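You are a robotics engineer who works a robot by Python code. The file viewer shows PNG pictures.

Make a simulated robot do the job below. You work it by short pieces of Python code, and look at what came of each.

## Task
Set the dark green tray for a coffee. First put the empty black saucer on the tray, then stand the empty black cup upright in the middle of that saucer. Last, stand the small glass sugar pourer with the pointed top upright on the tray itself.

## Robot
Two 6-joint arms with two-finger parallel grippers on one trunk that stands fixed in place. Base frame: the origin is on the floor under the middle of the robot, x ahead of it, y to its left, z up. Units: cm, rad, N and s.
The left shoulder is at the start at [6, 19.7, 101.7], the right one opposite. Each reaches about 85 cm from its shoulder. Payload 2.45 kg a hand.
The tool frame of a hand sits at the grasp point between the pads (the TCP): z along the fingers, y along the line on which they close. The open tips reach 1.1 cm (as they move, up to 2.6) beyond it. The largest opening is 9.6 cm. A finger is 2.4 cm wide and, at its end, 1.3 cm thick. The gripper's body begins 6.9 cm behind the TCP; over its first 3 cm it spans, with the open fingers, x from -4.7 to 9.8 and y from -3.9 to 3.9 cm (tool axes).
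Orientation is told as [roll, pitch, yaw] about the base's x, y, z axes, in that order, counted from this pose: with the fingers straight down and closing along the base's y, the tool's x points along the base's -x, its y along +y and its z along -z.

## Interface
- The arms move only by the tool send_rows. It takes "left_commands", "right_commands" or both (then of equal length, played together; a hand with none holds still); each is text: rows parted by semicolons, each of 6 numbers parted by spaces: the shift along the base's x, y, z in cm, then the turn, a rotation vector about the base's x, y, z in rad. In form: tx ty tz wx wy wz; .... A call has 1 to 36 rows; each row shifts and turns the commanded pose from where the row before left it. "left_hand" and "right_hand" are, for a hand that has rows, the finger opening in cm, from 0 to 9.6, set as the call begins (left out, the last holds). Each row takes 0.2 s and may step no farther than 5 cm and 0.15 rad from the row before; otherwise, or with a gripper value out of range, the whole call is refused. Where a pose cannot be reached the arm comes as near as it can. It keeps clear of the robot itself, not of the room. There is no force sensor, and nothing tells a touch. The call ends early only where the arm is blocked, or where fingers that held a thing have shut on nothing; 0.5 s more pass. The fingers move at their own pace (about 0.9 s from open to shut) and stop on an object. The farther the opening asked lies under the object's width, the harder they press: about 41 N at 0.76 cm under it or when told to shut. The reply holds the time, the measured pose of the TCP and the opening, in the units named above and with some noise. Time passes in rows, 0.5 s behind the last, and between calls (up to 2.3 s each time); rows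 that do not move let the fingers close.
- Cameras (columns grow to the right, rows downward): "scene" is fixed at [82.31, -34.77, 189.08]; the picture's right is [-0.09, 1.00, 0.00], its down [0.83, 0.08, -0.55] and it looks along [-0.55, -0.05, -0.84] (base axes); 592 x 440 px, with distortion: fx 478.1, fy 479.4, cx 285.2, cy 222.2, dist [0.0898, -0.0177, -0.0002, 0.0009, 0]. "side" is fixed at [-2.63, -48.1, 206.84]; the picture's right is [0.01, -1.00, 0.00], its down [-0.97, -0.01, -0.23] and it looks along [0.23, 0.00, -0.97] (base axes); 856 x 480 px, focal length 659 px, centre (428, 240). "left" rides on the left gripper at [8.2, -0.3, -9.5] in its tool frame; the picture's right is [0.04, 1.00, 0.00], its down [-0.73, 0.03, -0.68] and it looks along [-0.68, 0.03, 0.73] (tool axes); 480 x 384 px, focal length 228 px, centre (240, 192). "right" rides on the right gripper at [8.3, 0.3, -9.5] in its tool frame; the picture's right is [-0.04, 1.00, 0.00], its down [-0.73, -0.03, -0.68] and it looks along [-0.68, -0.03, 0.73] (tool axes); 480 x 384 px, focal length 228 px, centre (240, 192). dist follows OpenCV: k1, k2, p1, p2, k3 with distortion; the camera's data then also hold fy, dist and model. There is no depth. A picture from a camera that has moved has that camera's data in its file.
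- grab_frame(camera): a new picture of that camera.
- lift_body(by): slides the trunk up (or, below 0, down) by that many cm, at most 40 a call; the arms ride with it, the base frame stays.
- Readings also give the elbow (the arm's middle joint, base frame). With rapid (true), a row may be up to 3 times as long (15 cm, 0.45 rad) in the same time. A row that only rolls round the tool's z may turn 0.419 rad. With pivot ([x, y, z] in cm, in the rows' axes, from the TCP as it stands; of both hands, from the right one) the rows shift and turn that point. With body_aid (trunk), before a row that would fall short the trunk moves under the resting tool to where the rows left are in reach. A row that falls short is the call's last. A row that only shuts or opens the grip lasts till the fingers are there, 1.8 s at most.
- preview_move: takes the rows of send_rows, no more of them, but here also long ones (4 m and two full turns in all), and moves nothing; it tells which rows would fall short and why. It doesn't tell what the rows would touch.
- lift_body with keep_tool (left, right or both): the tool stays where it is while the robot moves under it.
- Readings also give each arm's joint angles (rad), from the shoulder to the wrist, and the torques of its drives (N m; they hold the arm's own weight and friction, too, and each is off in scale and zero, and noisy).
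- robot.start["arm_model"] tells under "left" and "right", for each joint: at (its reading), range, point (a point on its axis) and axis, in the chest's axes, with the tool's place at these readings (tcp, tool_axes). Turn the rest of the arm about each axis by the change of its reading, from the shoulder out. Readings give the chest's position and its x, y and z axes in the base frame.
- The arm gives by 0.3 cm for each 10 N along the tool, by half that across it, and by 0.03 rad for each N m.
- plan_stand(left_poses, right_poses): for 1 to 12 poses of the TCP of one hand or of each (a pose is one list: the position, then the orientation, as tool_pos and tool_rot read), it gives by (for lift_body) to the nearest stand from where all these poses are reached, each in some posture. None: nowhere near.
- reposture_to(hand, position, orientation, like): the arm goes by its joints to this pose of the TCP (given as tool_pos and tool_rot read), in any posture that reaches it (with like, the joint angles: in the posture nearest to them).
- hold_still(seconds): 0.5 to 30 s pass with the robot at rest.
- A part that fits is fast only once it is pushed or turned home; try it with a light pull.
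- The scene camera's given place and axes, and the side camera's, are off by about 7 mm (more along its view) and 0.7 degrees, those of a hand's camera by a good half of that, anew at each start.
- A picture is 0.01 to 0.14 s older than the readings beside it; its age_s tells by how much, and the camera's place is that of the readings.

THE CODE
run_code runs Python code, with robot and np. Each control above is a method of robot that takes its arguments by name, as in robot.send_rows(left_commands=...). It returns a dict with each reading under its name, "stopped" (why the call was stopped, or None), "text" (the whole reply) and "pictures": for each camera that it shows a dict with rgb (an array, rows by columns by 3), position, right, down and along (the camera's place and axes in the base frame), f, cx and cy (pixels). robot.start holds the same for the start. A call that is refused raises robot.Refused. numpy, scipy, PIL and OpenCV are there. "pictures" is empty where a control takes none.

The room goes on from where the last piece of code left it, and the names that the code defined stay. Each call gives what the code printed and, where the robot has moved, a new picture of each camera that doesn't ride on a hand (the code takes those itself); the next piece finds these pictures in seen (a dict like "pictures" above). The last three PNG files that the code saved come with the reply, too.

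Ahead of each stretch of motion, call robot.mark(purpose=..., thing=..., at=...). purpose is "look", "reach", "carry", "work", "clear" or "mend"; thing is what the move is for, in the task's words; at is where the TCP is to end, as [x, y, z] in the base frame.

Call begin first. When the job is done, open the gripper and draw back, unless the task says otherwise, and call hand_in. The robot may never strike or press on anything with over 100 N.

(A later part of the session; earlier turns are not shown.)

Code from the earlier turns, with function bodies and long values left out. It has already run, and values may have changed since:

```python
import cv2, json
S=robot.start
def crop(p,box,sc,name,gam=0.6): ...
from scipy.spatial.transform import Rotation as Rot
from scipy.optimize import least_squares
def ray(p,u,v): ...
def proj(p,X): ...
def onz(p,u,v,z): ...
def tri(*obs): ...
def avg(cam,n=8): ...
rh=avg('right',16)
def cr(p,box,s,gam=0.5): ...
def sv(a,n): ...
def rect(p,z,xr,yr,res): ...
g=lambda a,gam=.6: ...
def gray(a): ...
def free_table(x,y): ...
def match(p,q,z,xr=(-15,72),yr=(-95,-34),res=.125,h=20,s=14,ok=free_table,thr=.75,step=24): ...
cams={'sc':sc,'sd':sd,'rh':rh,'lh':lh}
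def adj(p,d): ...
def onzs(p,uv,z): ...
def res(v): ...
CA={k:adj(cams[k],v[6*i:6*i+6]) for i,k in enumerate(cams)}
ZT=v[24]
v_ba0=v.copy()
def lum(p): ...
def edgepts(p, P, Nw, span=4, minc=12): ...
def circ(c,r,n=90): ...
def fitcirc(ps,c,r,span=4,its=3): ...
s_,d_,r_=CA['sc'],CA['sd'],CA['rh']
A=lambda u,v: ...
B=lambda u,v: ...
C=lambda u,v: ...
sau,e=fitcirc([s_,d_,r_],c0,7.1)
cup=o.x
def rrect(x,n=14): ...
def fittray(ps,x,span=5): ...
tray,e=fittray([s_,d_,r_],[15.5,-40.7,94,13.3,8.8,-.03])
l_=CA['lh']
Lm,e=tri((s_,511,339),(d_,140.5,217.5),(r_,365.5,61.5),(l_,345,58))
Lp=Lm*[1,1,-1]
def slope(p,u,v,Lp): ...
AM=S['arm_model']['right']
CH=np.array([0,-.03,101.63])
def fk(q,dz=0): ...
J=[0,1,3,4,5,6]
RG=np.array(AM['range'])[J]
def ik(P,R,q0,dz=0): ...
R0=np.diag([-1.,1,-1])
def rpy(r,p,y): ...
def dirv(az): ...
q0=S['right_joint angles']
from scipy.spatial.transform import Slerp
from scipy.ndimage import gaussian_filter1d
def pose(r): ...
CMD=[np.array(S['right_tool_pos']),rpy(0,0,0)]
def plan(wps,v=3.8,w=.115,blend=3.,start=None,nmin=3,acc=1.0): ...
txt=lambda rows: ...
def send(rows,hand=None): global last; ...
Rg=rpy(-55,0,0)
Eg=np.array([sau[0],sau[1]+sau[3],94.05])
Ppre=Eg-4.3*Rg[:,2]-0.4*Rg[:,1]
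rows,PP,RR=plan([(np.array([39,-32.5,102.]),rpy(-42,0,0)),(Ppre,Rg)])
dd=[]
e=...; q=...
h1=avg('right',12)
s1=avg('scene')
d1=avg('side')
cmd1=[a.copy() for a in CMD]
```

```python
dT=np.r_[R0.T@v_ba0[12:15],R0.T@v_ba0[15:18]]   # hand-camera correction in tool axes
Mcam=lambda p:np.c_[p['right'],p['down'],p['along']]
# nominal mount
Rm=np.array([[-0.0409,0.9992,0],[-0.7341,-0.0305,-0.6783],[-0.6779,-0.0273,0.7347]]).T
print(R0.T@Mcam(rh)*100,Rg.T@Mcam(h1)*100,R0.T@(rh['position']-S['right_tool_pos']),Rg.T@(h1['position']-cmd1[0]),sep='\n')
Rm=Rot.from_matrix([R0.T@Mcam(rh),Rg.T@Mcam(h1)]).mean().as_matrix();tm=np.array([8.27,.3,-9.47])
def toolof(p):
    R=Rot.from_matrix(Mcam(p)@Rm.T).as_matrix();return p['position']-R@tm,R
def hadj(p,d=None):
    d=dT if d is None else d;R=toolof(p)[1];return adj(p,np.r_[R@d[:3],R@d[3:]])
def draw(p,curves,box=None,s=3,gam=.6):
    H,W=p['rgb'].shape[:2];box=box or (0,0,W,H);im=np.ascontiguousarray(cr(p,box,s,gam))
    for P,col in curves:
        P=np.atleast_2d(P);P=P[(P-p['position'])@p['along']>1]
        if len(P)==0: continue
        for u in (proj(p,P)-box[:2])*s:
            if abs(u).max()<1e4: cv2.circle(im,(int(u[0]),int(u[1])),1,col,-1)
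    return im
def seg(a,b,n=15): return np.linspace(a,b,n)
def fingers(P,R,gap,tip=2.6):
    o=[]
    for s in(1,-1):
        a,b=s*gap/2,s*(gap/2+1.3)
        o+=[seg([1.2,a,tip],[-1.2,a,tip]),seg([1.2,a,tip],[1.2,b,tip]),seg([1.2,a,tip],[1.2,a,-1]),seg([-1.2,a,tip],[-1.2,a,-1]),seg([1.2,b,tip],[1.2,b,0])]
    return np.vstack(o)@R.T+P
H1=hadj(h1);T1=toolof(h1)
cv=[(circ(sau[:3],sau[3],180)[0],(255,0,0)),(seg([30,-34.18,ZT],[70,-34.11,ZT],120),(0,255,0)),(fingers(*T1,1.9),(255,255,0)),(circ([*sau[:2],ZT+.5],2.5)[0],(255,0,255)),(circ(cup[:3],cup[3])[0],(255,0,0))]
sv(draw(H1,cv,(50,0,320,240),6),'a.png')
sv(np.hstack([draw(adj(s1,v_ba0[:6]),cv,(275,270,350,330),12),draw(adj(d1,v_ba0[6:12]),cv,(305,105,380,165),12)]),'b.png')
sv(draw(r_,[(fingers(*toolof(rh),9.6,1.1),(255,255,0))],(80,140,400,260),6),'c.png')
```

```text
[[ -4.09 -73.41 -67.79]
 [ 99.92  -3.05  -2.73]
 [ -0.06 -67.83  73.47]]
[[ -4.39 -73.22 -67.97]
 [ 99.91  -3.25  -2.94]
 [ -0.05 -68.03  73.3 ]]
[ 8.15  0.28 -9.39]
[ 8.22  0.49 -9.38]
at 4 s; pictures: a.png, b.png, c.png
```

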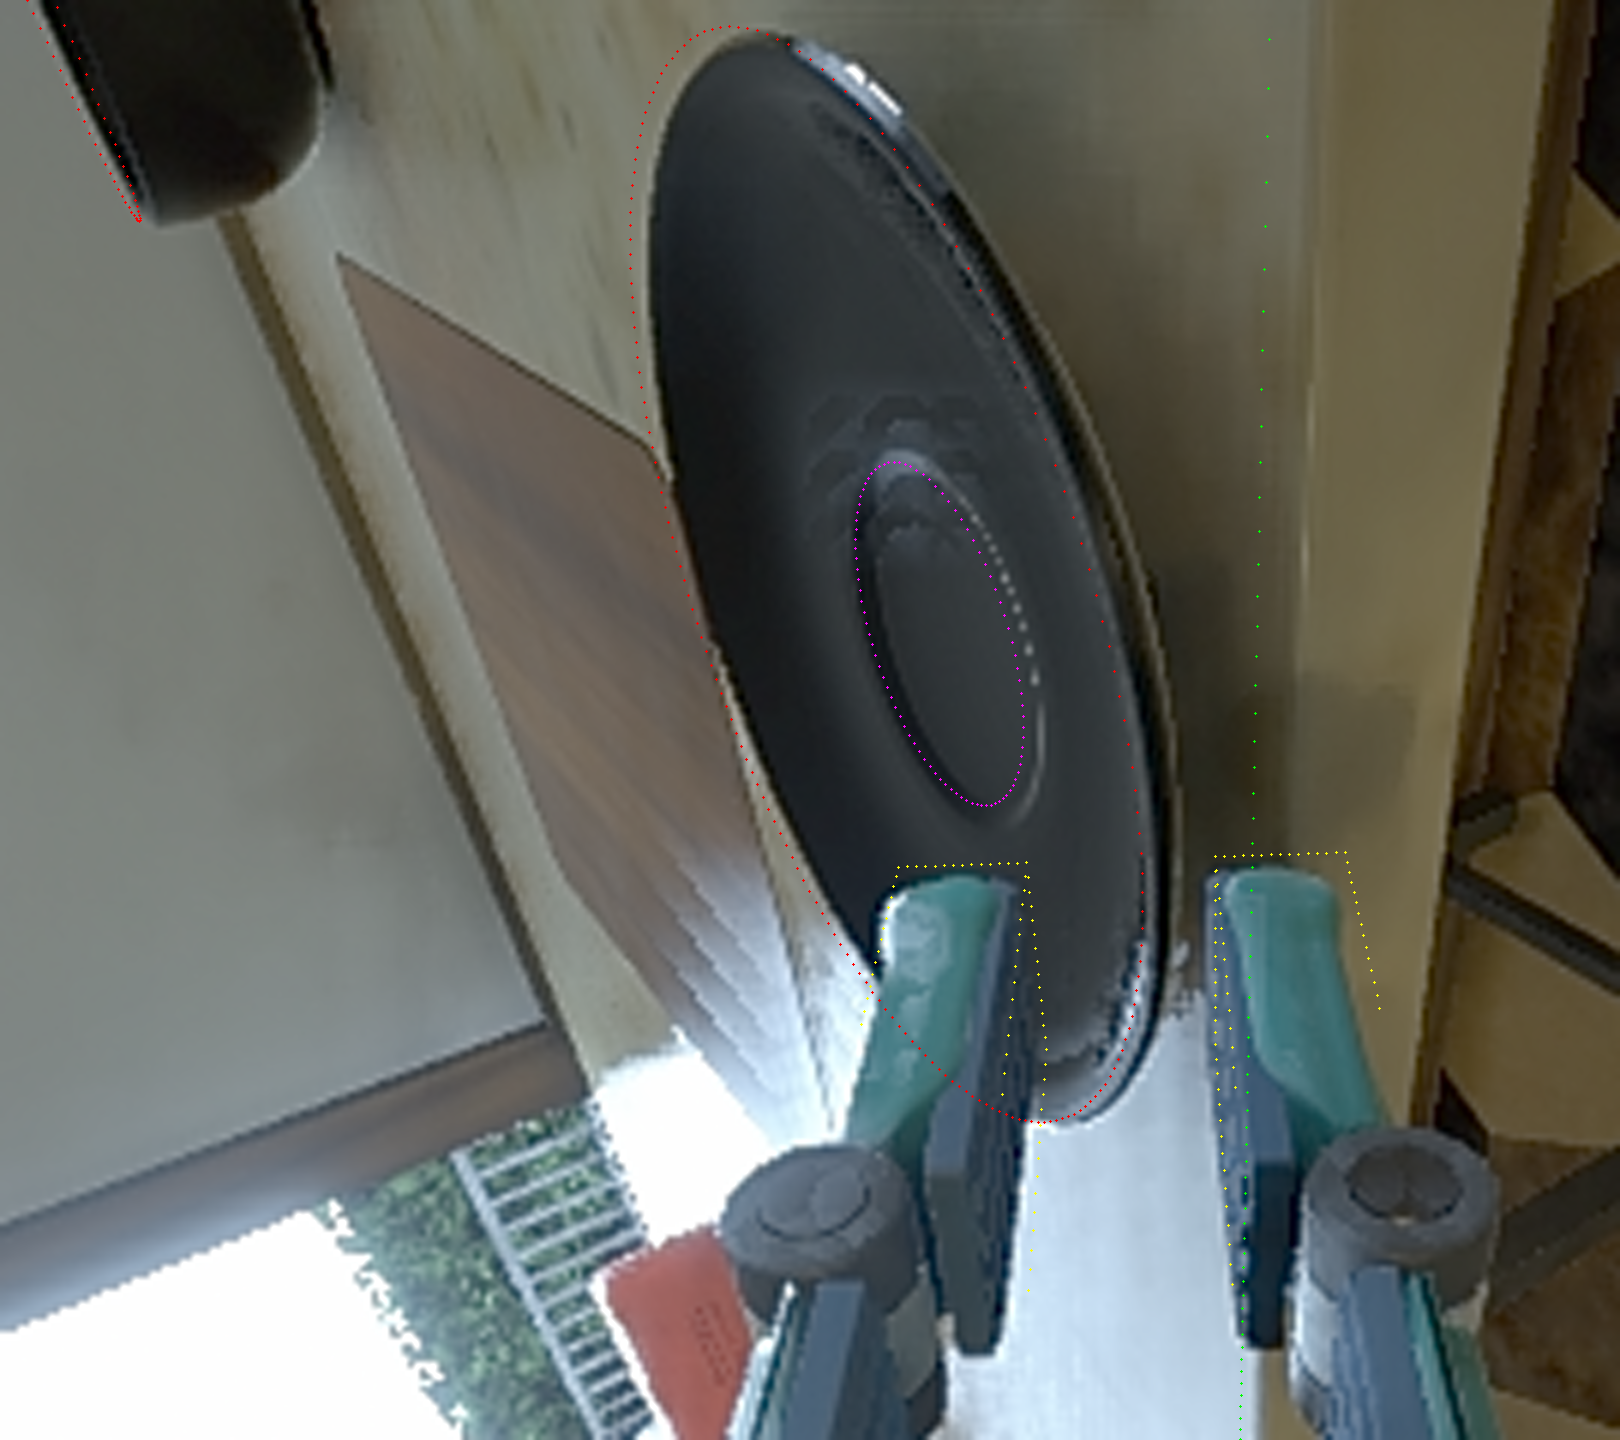

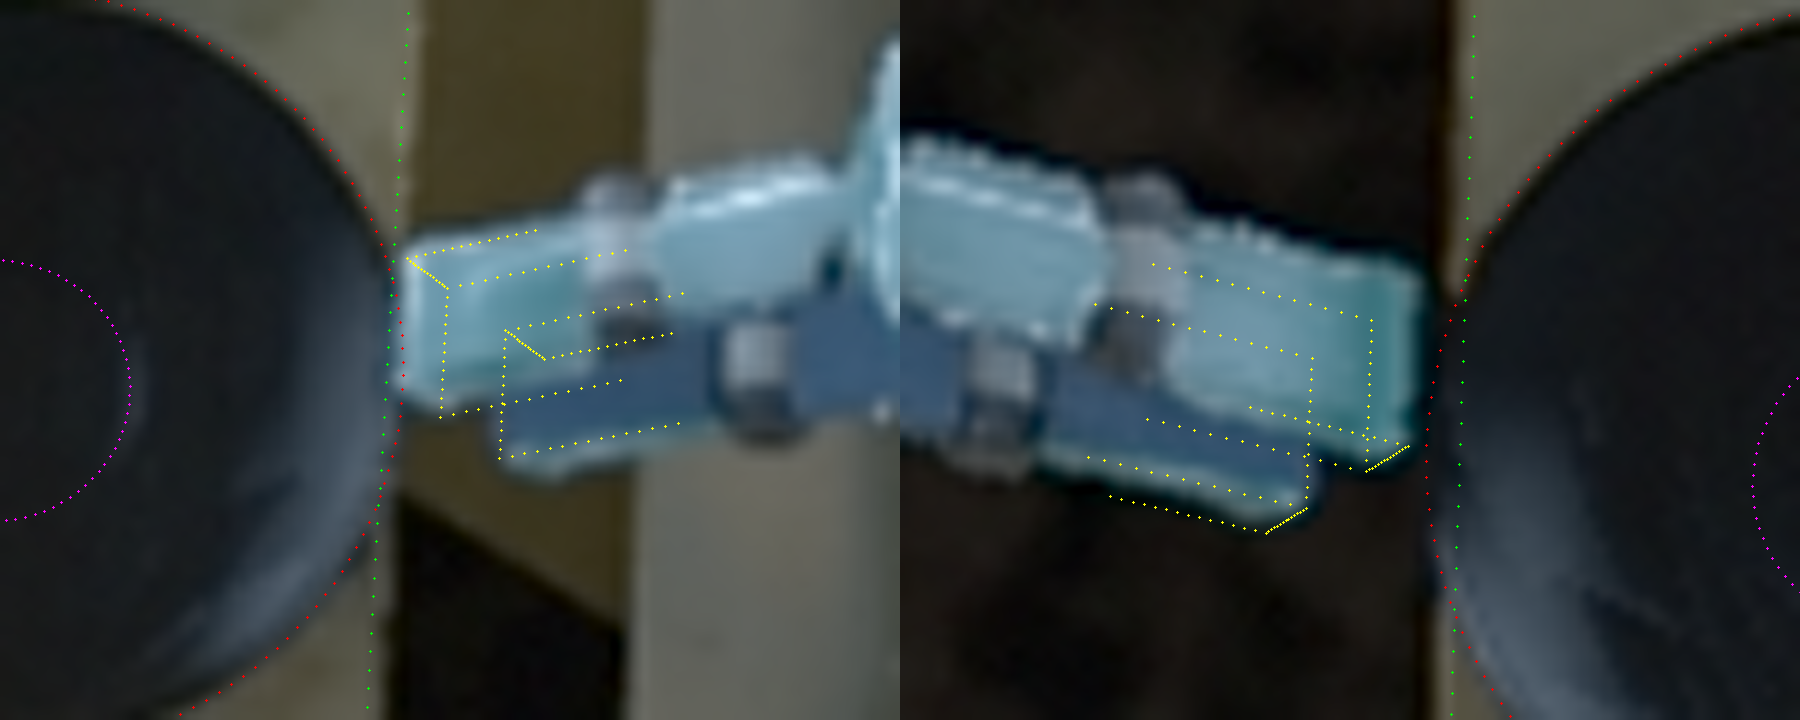

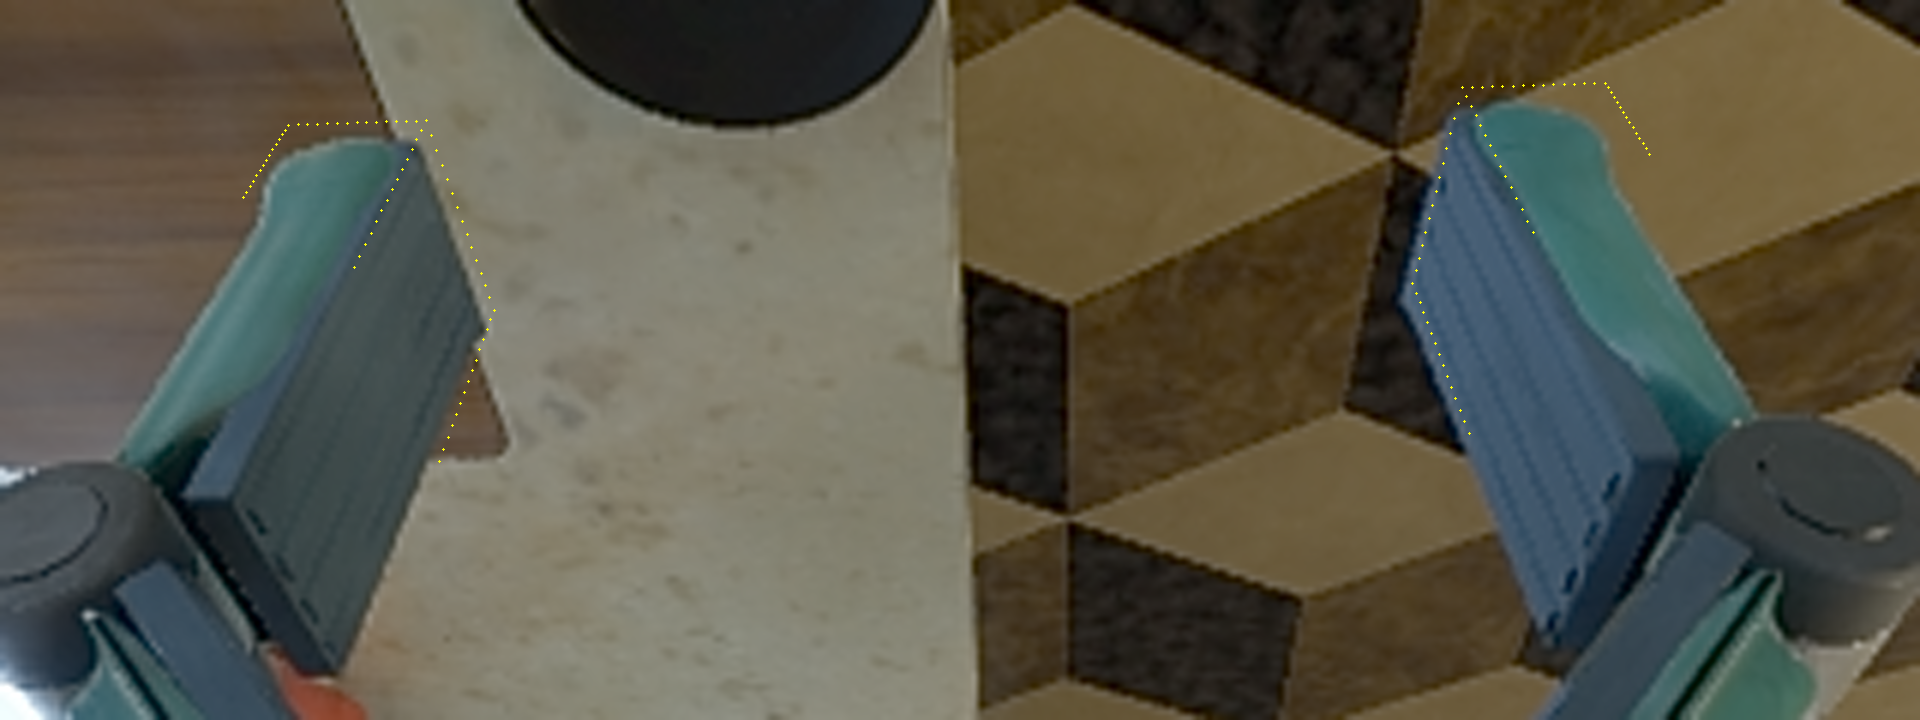

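```python
Es=[edgepts(p,*circ(sau[:3],sau[3]))[0] for p in (s_,adj(d1,v_ba0[6:12]),r_)]
Eh=np.array([(760,33),(715,50),(680,95),(657,160),(649,240),(653,340),(668,450),(700,600),(740,720),(790,840),(850,945),(810,42),(870,82),(930,150),(990,240),(1085,1120),(1130,1085),(1158,1020)])/6+[50,0]
Eedge=np.array([(1314,100),(1293,800),(1262,1400)])/6+[50,0]
fc0=np.array([(415,143),(487,328),(1457,110),(1400,297)])/6+[80,140];F0=np.array([[1.12,-4.8,1.1],[-1.12,-4.8,1.1],[1.12,4.8,1.1],[-1.12,4.8,1.1]])
fc1=np.array([(1020,886),(1207,877)])/6+[50,0];F1=np.array([[1.12,-.95,2.55],[1.12,.95,2.55]])
T0=toolof(rh)
tipc=T1[0]+2.6*T1[1][:,2];uvs=proj(s_,tipc)[0]+[-.7,-.7];uvd=proj(d_,tipc)[0]+[.5,-.8]
def rays(p,uv):
    d=onzs(p,uv,p['position'][2]-1)-p['position'];d/=np.linalg.norm(d,axis=1)[:,None];return d*np.sign(d@p['along'])[:,None]
def tordist(p,uv,c,R,n=None):
    # signed miss distance of rays from a circle (positive outside)
    d=rays(p,uv);o=p['position']-c
    if n is not None:
        n=n/np.linalg.norm(n);Q=Rot.align_vectors([[0,0,1]],[n])[0].as_matrix();d=d@Q.T;o=Q@o
    X=o+d*(-o[2]/d[:,2:]);sg=np.sign(np.linalg.norm(X[:,:2],axis=1)-R);a=np.arctan2(X[:,1],X[:,0])
    for i in range(5):
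        C_=R*np.c_[np.cos(a),np.sin(a),0*a];T=R*np.c_[-np.sin(a),np.cos(a),0*a]
        e=np.cross(C_-o,d);j=np.cross(T,d);a=a-np.clip((e*j).sum(1)/(j*j).sum(1),-.2,.2)
    C_=R*np.c_[np.cos(a),np.sin(a),0*a]
    return sg*np.linalg.norm(np.cross(C_-o,d),axis=1)
def res2(v):
    r=[res(v[:30])];c={k:adj(cams[k],v[6*i:6*i+6]) for i,k in enumerate(cams)}
    d=np.r_[R0.T@v[12:15],R0.T@v[15:18]];Hn=hadj(h1,d);H=adj(Hn,v[30:36]);r+=[v[30:33]/.06,v[33:36]/.003]
    cc,R,rm=v[36:39],v[39],v[40];r+=[[(rm-.18)/.03]]
    for k,e in zip(('sc','sd','rh'),Es): r.append((tordist(c[k],e,cc,R)-rm)/.08)
    r.append((tordist(H,Eh,cc,R)-rm)/.03)
    r.append((proj(c['rh'],F0@T0[1].T+T0[0])-fc0).ravel()/1.2);r.append((proj(Hn,F1@T1[1].T+T1[0])-fc1).ravel()/1.2)
    r.append((proj(c['sc'],tipc)[0]-uvs)/.7);r.append((proj(c['sd'],tipc)[0]-uvd)/.7)
    X=np.vstack([onzs(H,Eedge,v[24]),onzs(c['sd'],[(356,10),(341,470)],v[24]),onzs(c['rh'],[(238.2,145),(241.5,255)],v[24])])
    r.append((X[:,1]-v[41]-v[42]*(X[:,0]-41))/np.array([.1,.1,.3,.15,.15,.15,.2]))
    return np.concatenate(r)
o=least_squares(res2,np.r_[v_ba0,np.zeros(6),41,-41.1,93.7,7.15,.18,-34.1,0],loss='soft_l1',x_scale='jac');v=o.x
sig=np.sqrt(np.diag(np.linalg.inv(o.jac.T@o.jac)))
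with np.printoptions(precision=4): print(v[:24].reshape(4,6),v[24],v[30:36],v[36:],sig[24],sig[36:],sep='\n');print(o.fun[-41:].round(1))
v_ba1=v.copy();ZT=v[24];dT=np.r_[R0.T@v[12:15],R0.T@v[15:18]]
SC=lambda p:adj(p,v_ba1[:6]);SD=lambda p:adj(p,v_ba1[6:12])
s_,d_,r_=SC(s1),SD(d1),hadj(rh);H1=adj(hadj(h1),v[30:36]);sau=v[36:40].copy()
tray,e=fittray([s_,d_,r_],tray-[0,0,.3,0,0,0]);print('tray',tray,e)
cv=[(circ(sau[:3],sau[3],180)[0],(255,0,0)),(seg([30,v[41],ZT],[70,v[41],ZT],120),(0,255,0)),(fingers(*T1,1.9),(255,255,0)),(circ([*sau[:2],ZT+.5],2.5)[0],(255,0,255))]
sv(draw(H1,cv,(50,0,320,240),5),'a.png')
```

```text
[[ 0.3459  0.0276 -0.9228 -0.0044 -0.0027 -0.0071]
 [-0.3085  0.1186  0.1615 -0.0054  0.0036  0.0019]
 [-0.1873  0.1406 -0.0451  0.0047  0.0031  0.0091]
 [ 0.0549 -0.0443  0.0304 -0.0013 -0.0031  0.001 ]]
91.8783695523628
[-0.0141  0.0523  0.0486 -0.0023  0.0027  0.0002]
[ 40.9998 -41.1272  93.7319   7.2042   0.1554 -33.9383   0.0028]
0.10398744139378069
[0.0684 0.0525 0.0973 0.0407 0.0326 0.0903 0.0049]
[-0.  -0.3 -0.6  0.2 -0.2 -0.8 -1.   0.7  0.5  1.1 -0.5  0.4  0.3 -0.3 -0.4 -0.7 -0.1 -0.5  0.7 -0.  -0.4 -1.3 -0.5  0.2  1.1 -0.6  0.   0.1  0.3
  0.5  0.4  0.2 -0.2 -0.2  0.1  1.5  0.2 -0.6 -1.3  0.7 -2.4]
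tray [ 15.66 -40.66  93.28  13.51   8.98  -0.04] 0.023607938433367837
at 4 s; pictures: a.png
```

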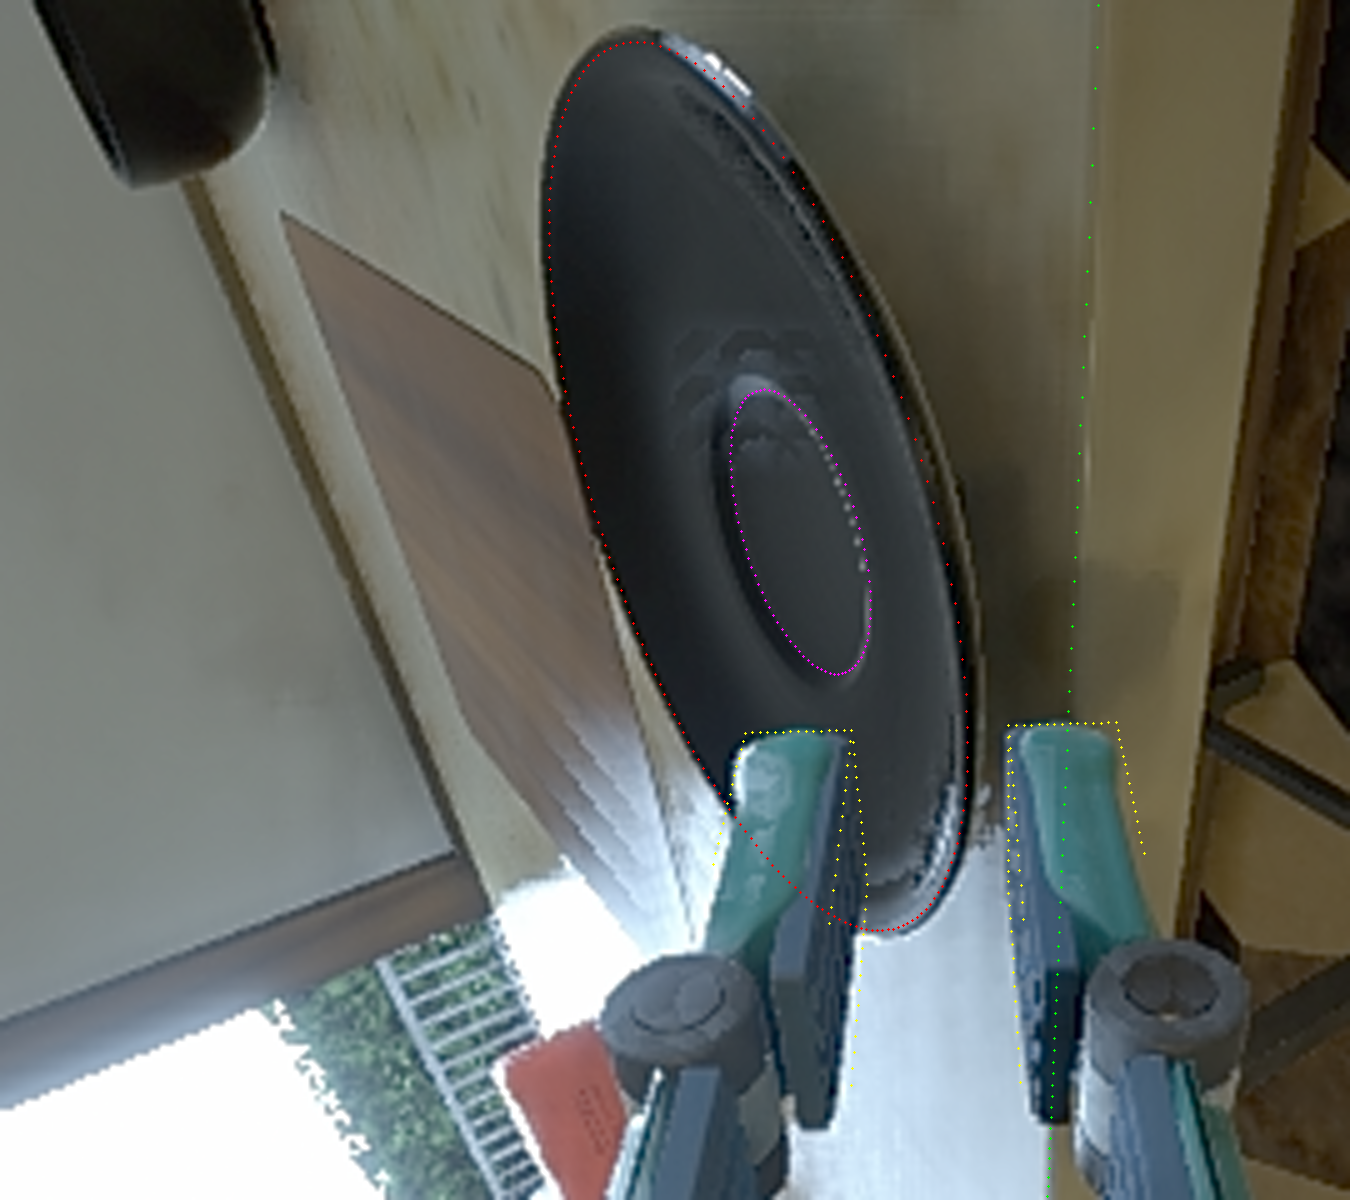

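```python
print((np.array([[41,sau[1]+sau[3],sau[2]],[41,v[41],ZT]])-T1[0])@T1[1])
Pg=CMD[0]+3.1*Rg[:,2]+0.2*Rg[:,1]
robot.mark(purpose='reach',thing='empty black saucer',at=[float(x) for x in Pg])
rows,_,_=plan([(Pg,Rg)],v=1.0,acc=.4)
send(rows,1.3)
h2=avg('right',4)
def mapback(h): 
    T=toolof(h);return draw(hadj(h),[(circ(sau[:3],sau[3],180)[0],(255,0,0))],(100,0,340,240),4)
ims=[mapback(h2)]
if last['stopped'] is None:
    send(np.zeros((1,6)),0)
    h3=avg('right',8);ims.append(mapback(h3))
sv(np.hstack(ims),'a.png')
```

```text
[[0.09 0.46 4.44]
 [0.09 1.97 5.51]]
stopped None pos [ 40.97 -32.88  95.03] err [-0.05  0.13  0.13] [-0.   -0.11 -0.06] gap 1.27 
 q [-0.19, 0.501, 0.0, 2.155, -1.283, 1.428, 1.093] tq [-4.07, -11.38, -0.16, -4.07, -0.66, 1.06, 0.0] chest [0.02, -0.03, 101.63]
stopped None pos [ 40.92 -32.89  95.08] err [-0.1   0.12  0.18] [-0.   -0.11 -0.06] gap 0.56 
 q [-0.19, 0.499, 0.0, 2.155, -1.281, 1.428, 1.093] tq [-4.34, -12.09, -0.17, -4.2, -0.78, 1.21, -0.04] chest [0.02, -0.03, 101.63]
at 6 s; pictures: scene, side, a.png
```

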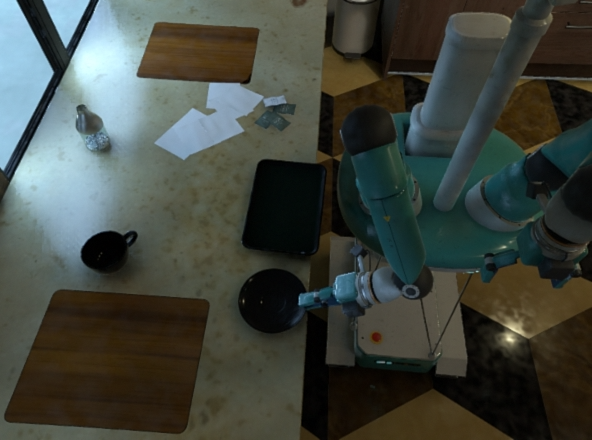

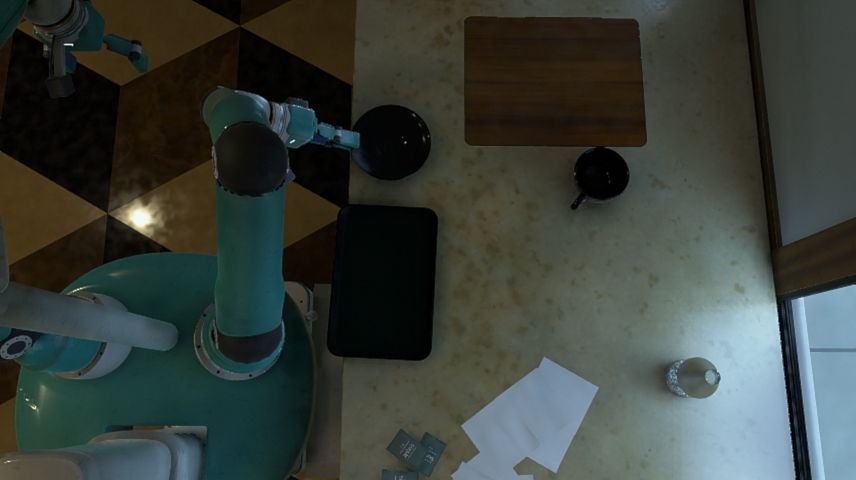

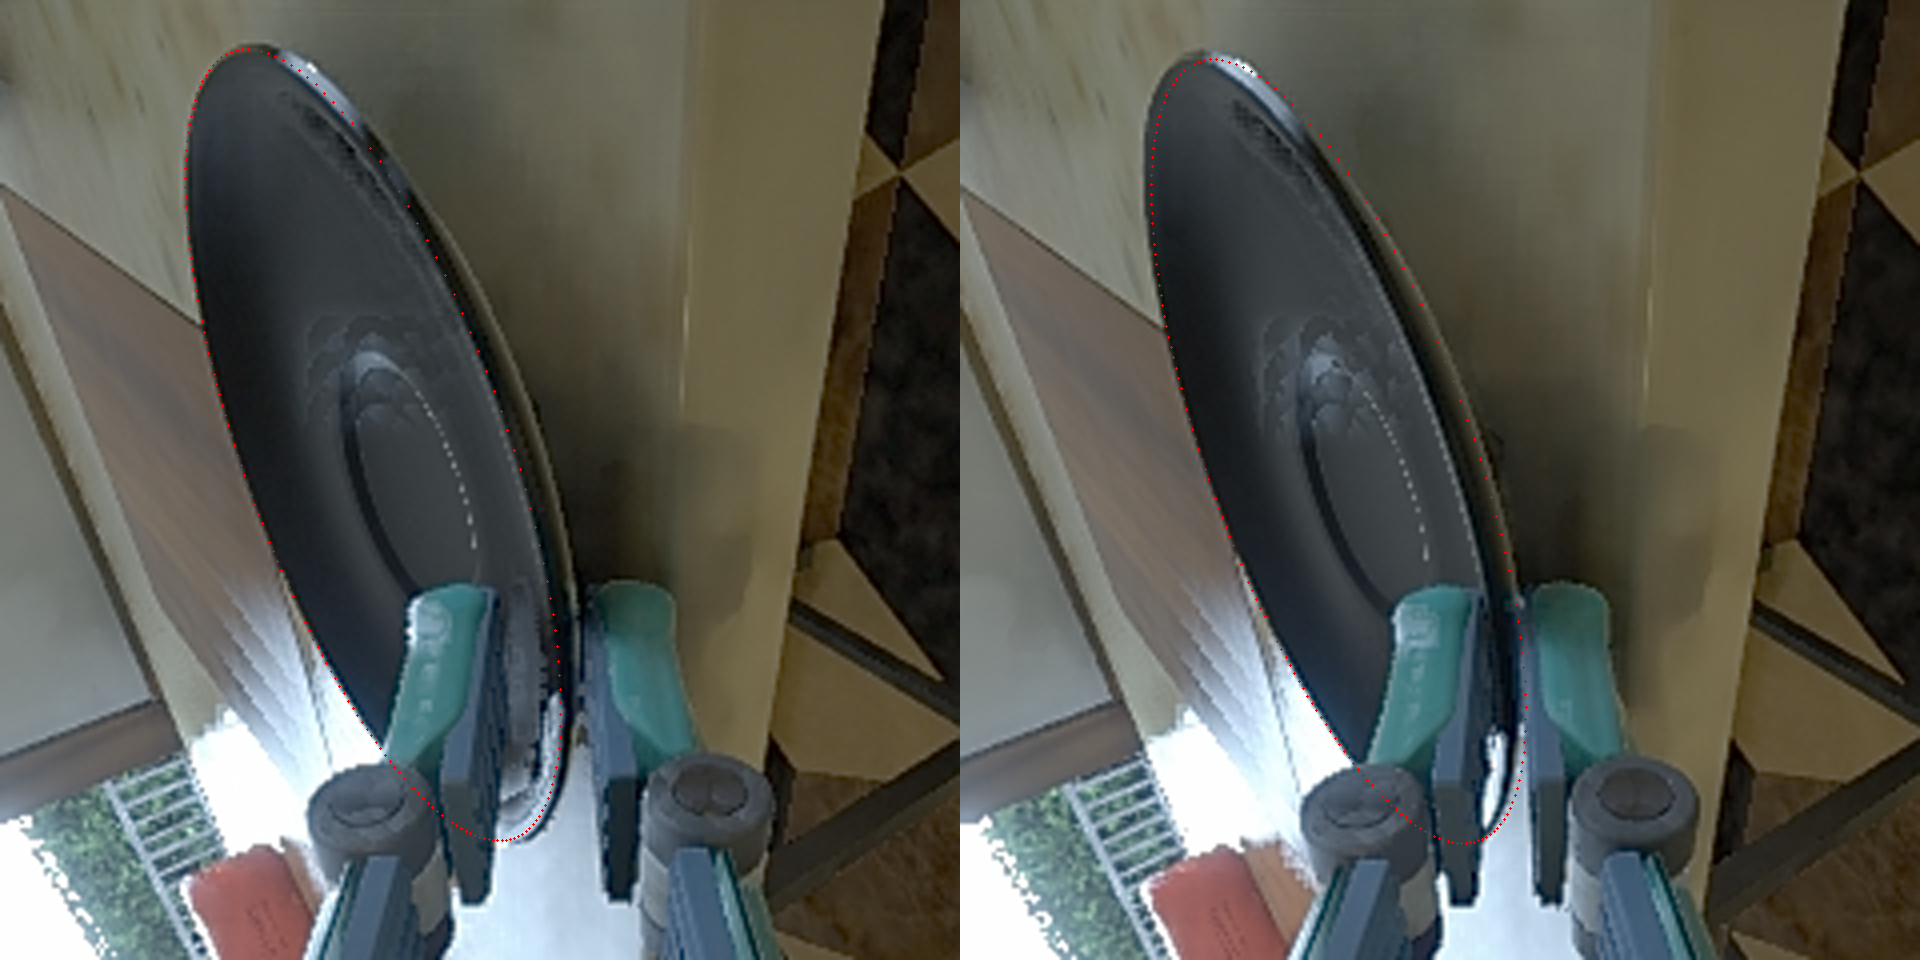

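```python
tdir=np.array([np.cos(tray[5]),np.sin(tray[5])]);sc_t=tray[:2]-4.2*tdir;print(sc_t)
AZ=-158
robot.mark(purpose='carry',thing='empty black saucer',at=[float(x) for x in np.r_[sc_t,95.5]-8.4*dirv(AZ)])
rows,_,_=plan([(CMD[0]+[-.6,-.3,4.5],Rg)],v=1.5,acc=.5)
send(rows)
h4=avg('right',8);s4=avg('scene',4);d4=avg('side',4)
sv(np.hstack([cr(h3,(100,0,340,240),4,.6),cr(h4,(100,0,340,240),4,.6)]),'a.png')
```

```text
[ 11.46 -40.48]
stopped None pos [ 40.42 -33.28  99.58] err [0.   0.03 0.18] [-0.   -0.11 -0.06] gap 0.17 
 q [-0.229, 0.389, 0.0, 2.136, -1.236, 1.487, 0.972] tq [-3.81, -10.98, -0.09, -4.62, -0.78, 1.19, -0.04] chest [0.03, -0.03, 101.63]
at 8 s; pictures: scene, side, a.png
```

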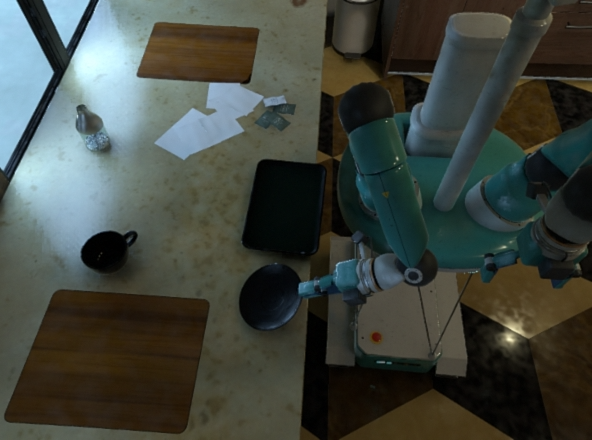

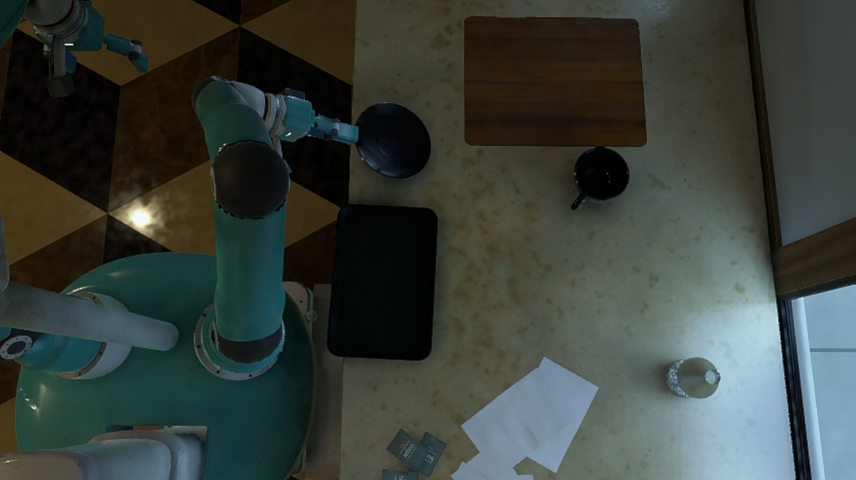

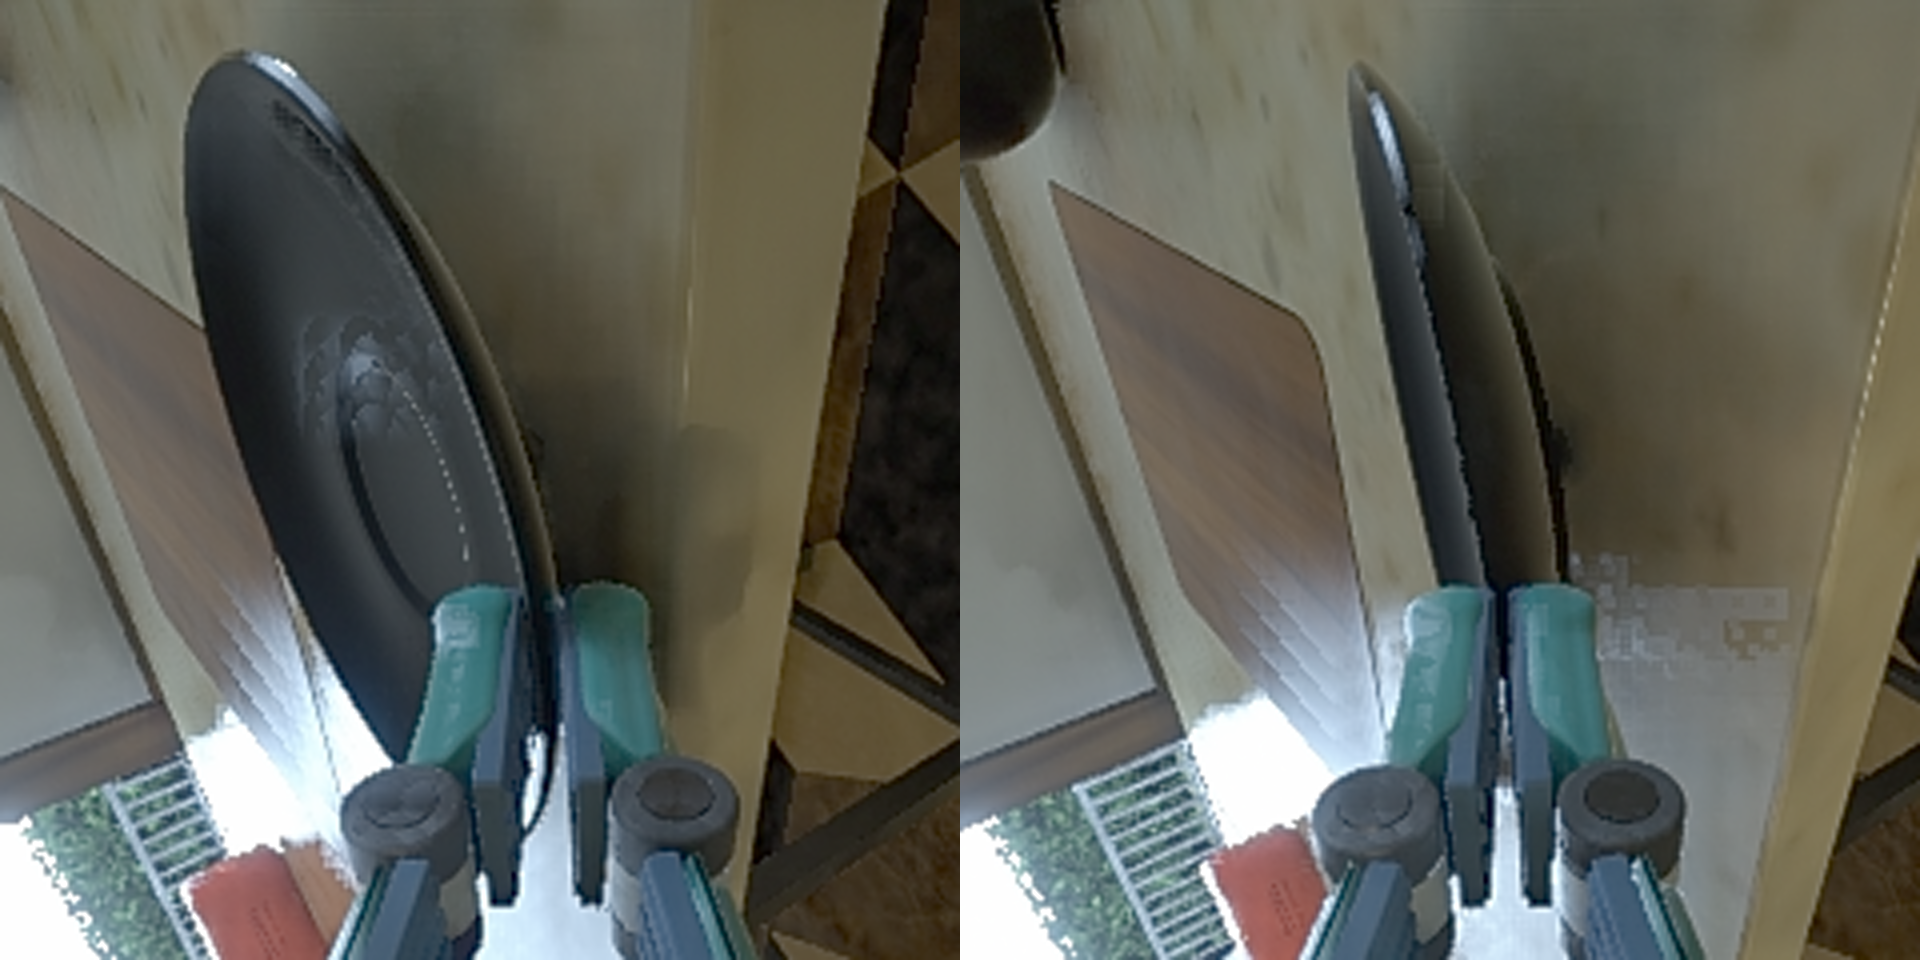

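```python
def circ3(c,r,n,m=90):
    Q=Rot.align_vectors([n/np.linalg.norm(n)],[[0,0,1]])[0].as_matrix();P,N=circ([0,0,0],r,m);return P@Q.T+c,N@Q.T
nv=lambda a,b:np.array([np.tan(a),np.tan(b),1])/np.linalg.norm([np.tan(a),np.tan(b),1])
RS,RMI=sau[3],.155
def fitsau(ps,x,H=None,Eh=None,span=4):
    for it in range(4):
        E=[edgepts(p,*circ3(x[:3],RS+RMI,nv(*x[3:])),span=span)[0] for p in ps]
        def f(x):
            r=[(tordist(p,e,x[:3],RS,nv(*x[3:]))-RMI)/.1 for p,e in zip(ps,E)]
            if H is not None: r.append((tordist(H,Eh,x[:3],RS,nv(*x[3:]))-RMI)/.03)
            return np.concatenate(r)
        o=least_squares(f,x,loss='cauchy');x=o.x
    return x,np.median(abs(o.fun))
x4,e=fitsau([SC(s4),SD(d4)],np.array([40.4,-41.5,95.3,0,-.45]));print(x4[:3],np.degrees(x4[3:]),e)
H4=hadj(h4);T4=toolof(h4)
def saucurves(x):
    n=nv(*x[3:]);return [(circ3(x[:3],RS,n,180)[0],(255,0,0)),(circ3(x[:3]-1.85*n,3.7,n,90)[0],(0,255,0))]
sv(draw(H4,saucurves(x4),(140,0,320,200),6,.45),'a.png')
sv(np.hstack([draw(SC(s4),saucurves(x4)[:1],(225,250,325,350),8),draw(SD(d4),saucurves(x4)[:1],(340,95,440,195),8)]),'b.png')
print('foot lowest',saucurves(x4)[1][0][:,2].min(),ZT)
pt=(saucurves(x4)[0][0]-T4[0])@T4[1];print(pt[pt[:,2].argmin()])
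```

```text
[ 40.88 -41.92  95.11] [  4.87 -22.3 ] 0.18642041273323695
foot lowest 91.97413754549189 91.8783695523628
[-0.33  0.11  2.48]
at 8 s; pictures: a.png, b.png
```

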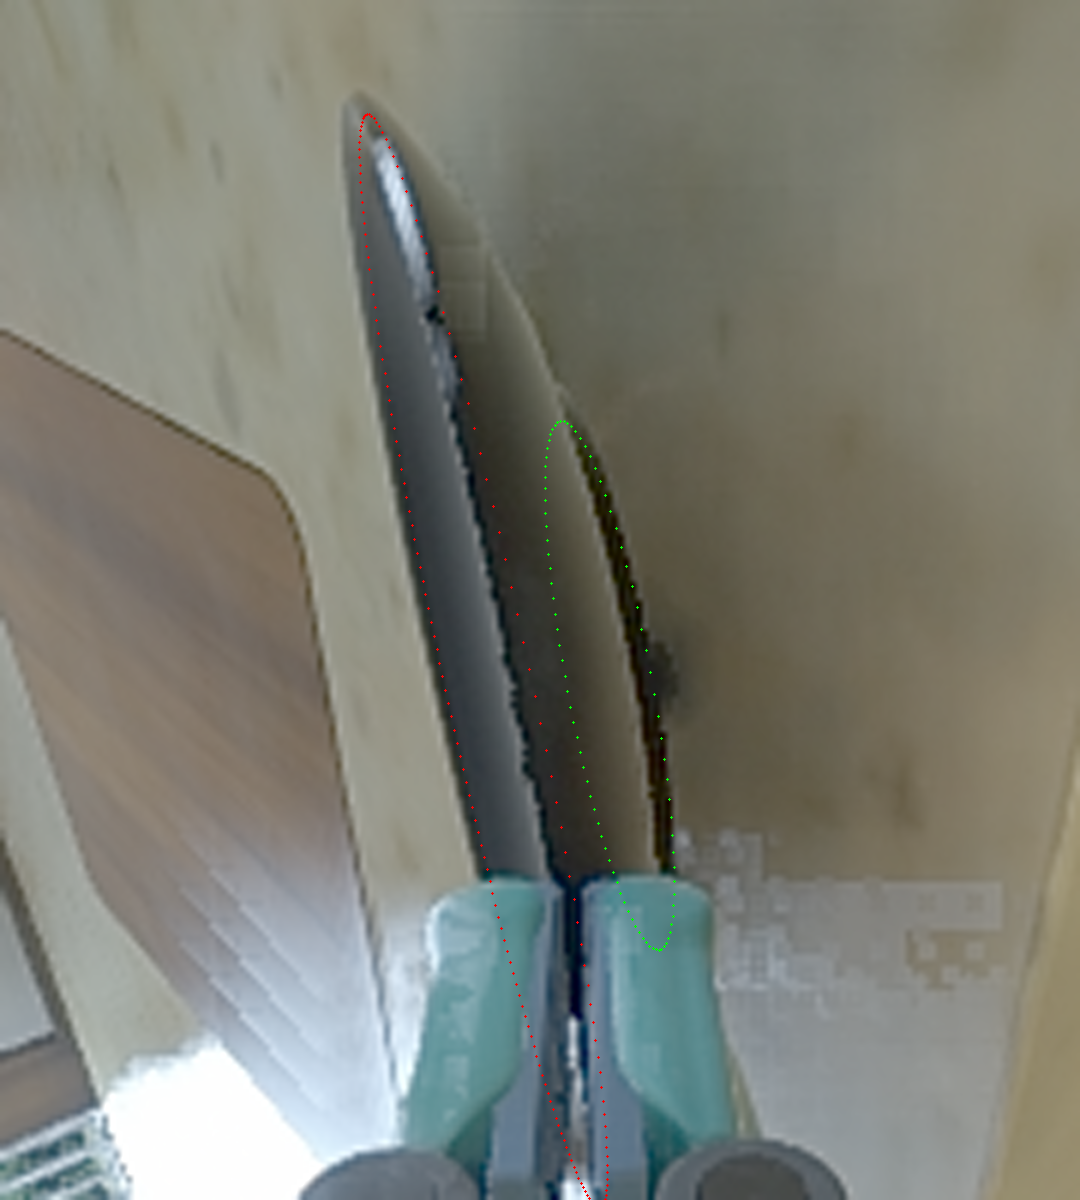

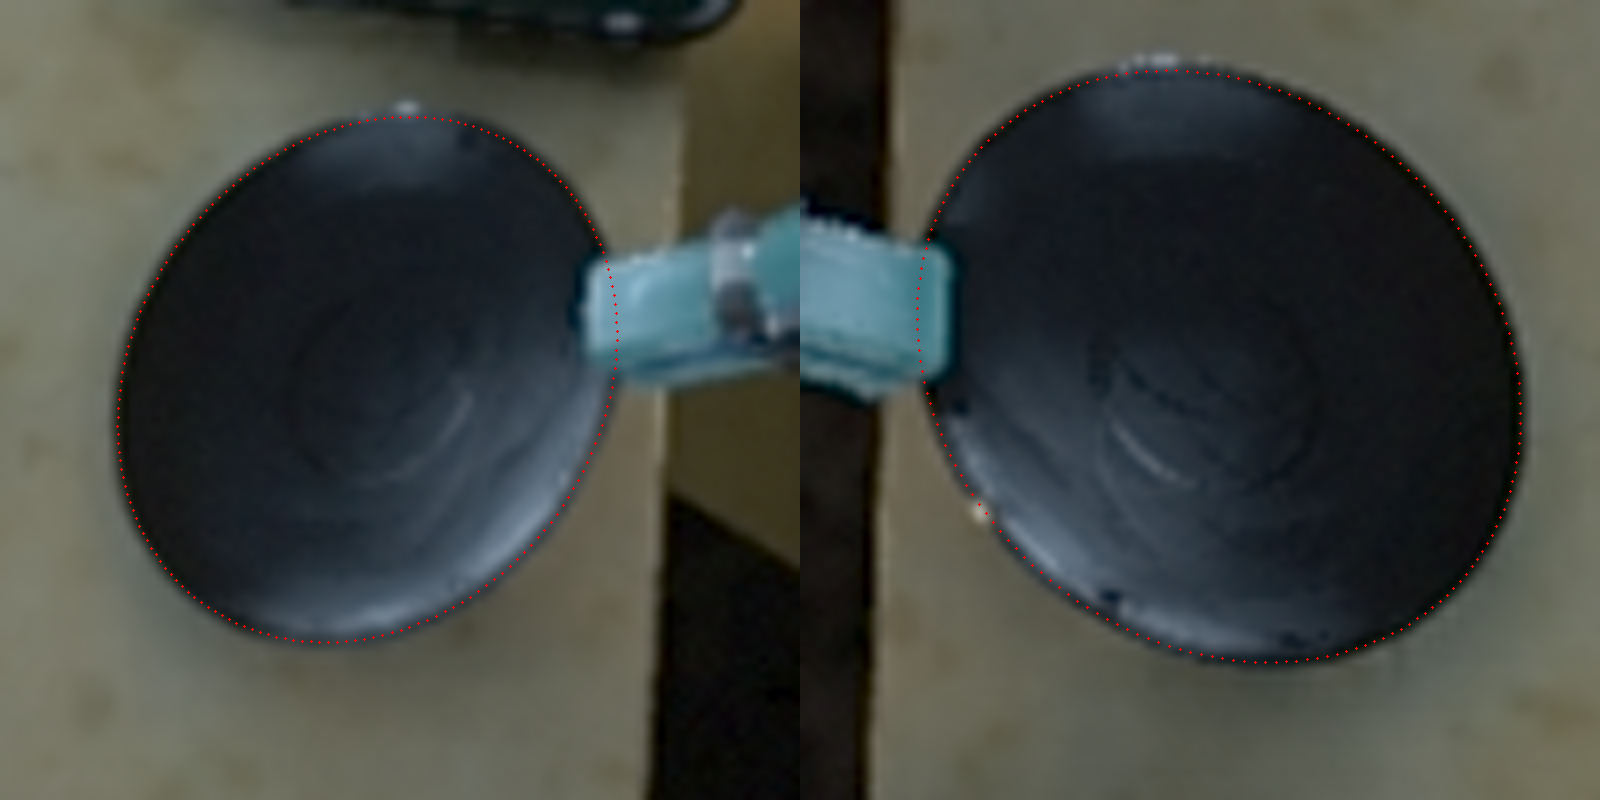

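```python
print(last['clock'])
off=np.array([0,.03,.18])   # measured minus commanded
g_=T4[0]+2.48*T4[1][:,2];print(g_)
def tcp_for(gp,R,z=2.48): return np.array(gp)-z*R[:,2]-off
Ra,Rb=rpy(-60,0,0),rpy(-63,0,0)
W=[(tcp_for([40.6,-34.45,96.2],Ra),Ra),(tcp_for([40.7,-33.8,94.15],Rb),Rb),(tcp_for([40.7,-32.1,94.1],Rb),Rb)]
rows,PP,RR=plan(W,v=1.2,w=.05,blend=.5,acc=.5);print(len(rows))
robot.mark(purpose='mend',thing='empty black saucer',at=[float(x) for x in W[-1][0]])
send(rows);print(last['clock'])
h5=avg('right',8);s5=avg('scene',4);d5=avg('side',4)
x5,e=fitsau([SC(s5),SD(d5)],np.array([41,-39.8,93.8,0,0]),span=6);print(x5[:3],np.degrees(x5[3:]),e)
def ingrip(x,T):
    pt=(saucurves(x)[0][0]-T[0])@T[1];return pt[pt[:,2].argmin()]
print(ingrip(x5,toolof(h5)))
sv(draw(hadj(h5),saucurves(x5)[:1],(100,0,340,240),5,.5),'a.png')
```

```text
8.3
[ 40.41 -35.33  97.94]
8
stopped None pos [ 40.9  -29.89  95.22] err [0.2  0.03 0.17] [-0.03 -0.17 -0.06] gap 0.03 
 q [-0.288, 0.614, 0.0, 2.142, -1.26, 1.566, 1.206] tq [-4.49, -12.8, -0.16, -3.54, -0.44, 1.25, -0.09] chest [0.01, -0.03, 101.63]
10.1
[ 41.01 -40.03  94.96] [-3.92  0.67] 4.691267221254495
[-0.47 -1.17  2.71]
at 10 s; pictures: scene, side, a.png
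```

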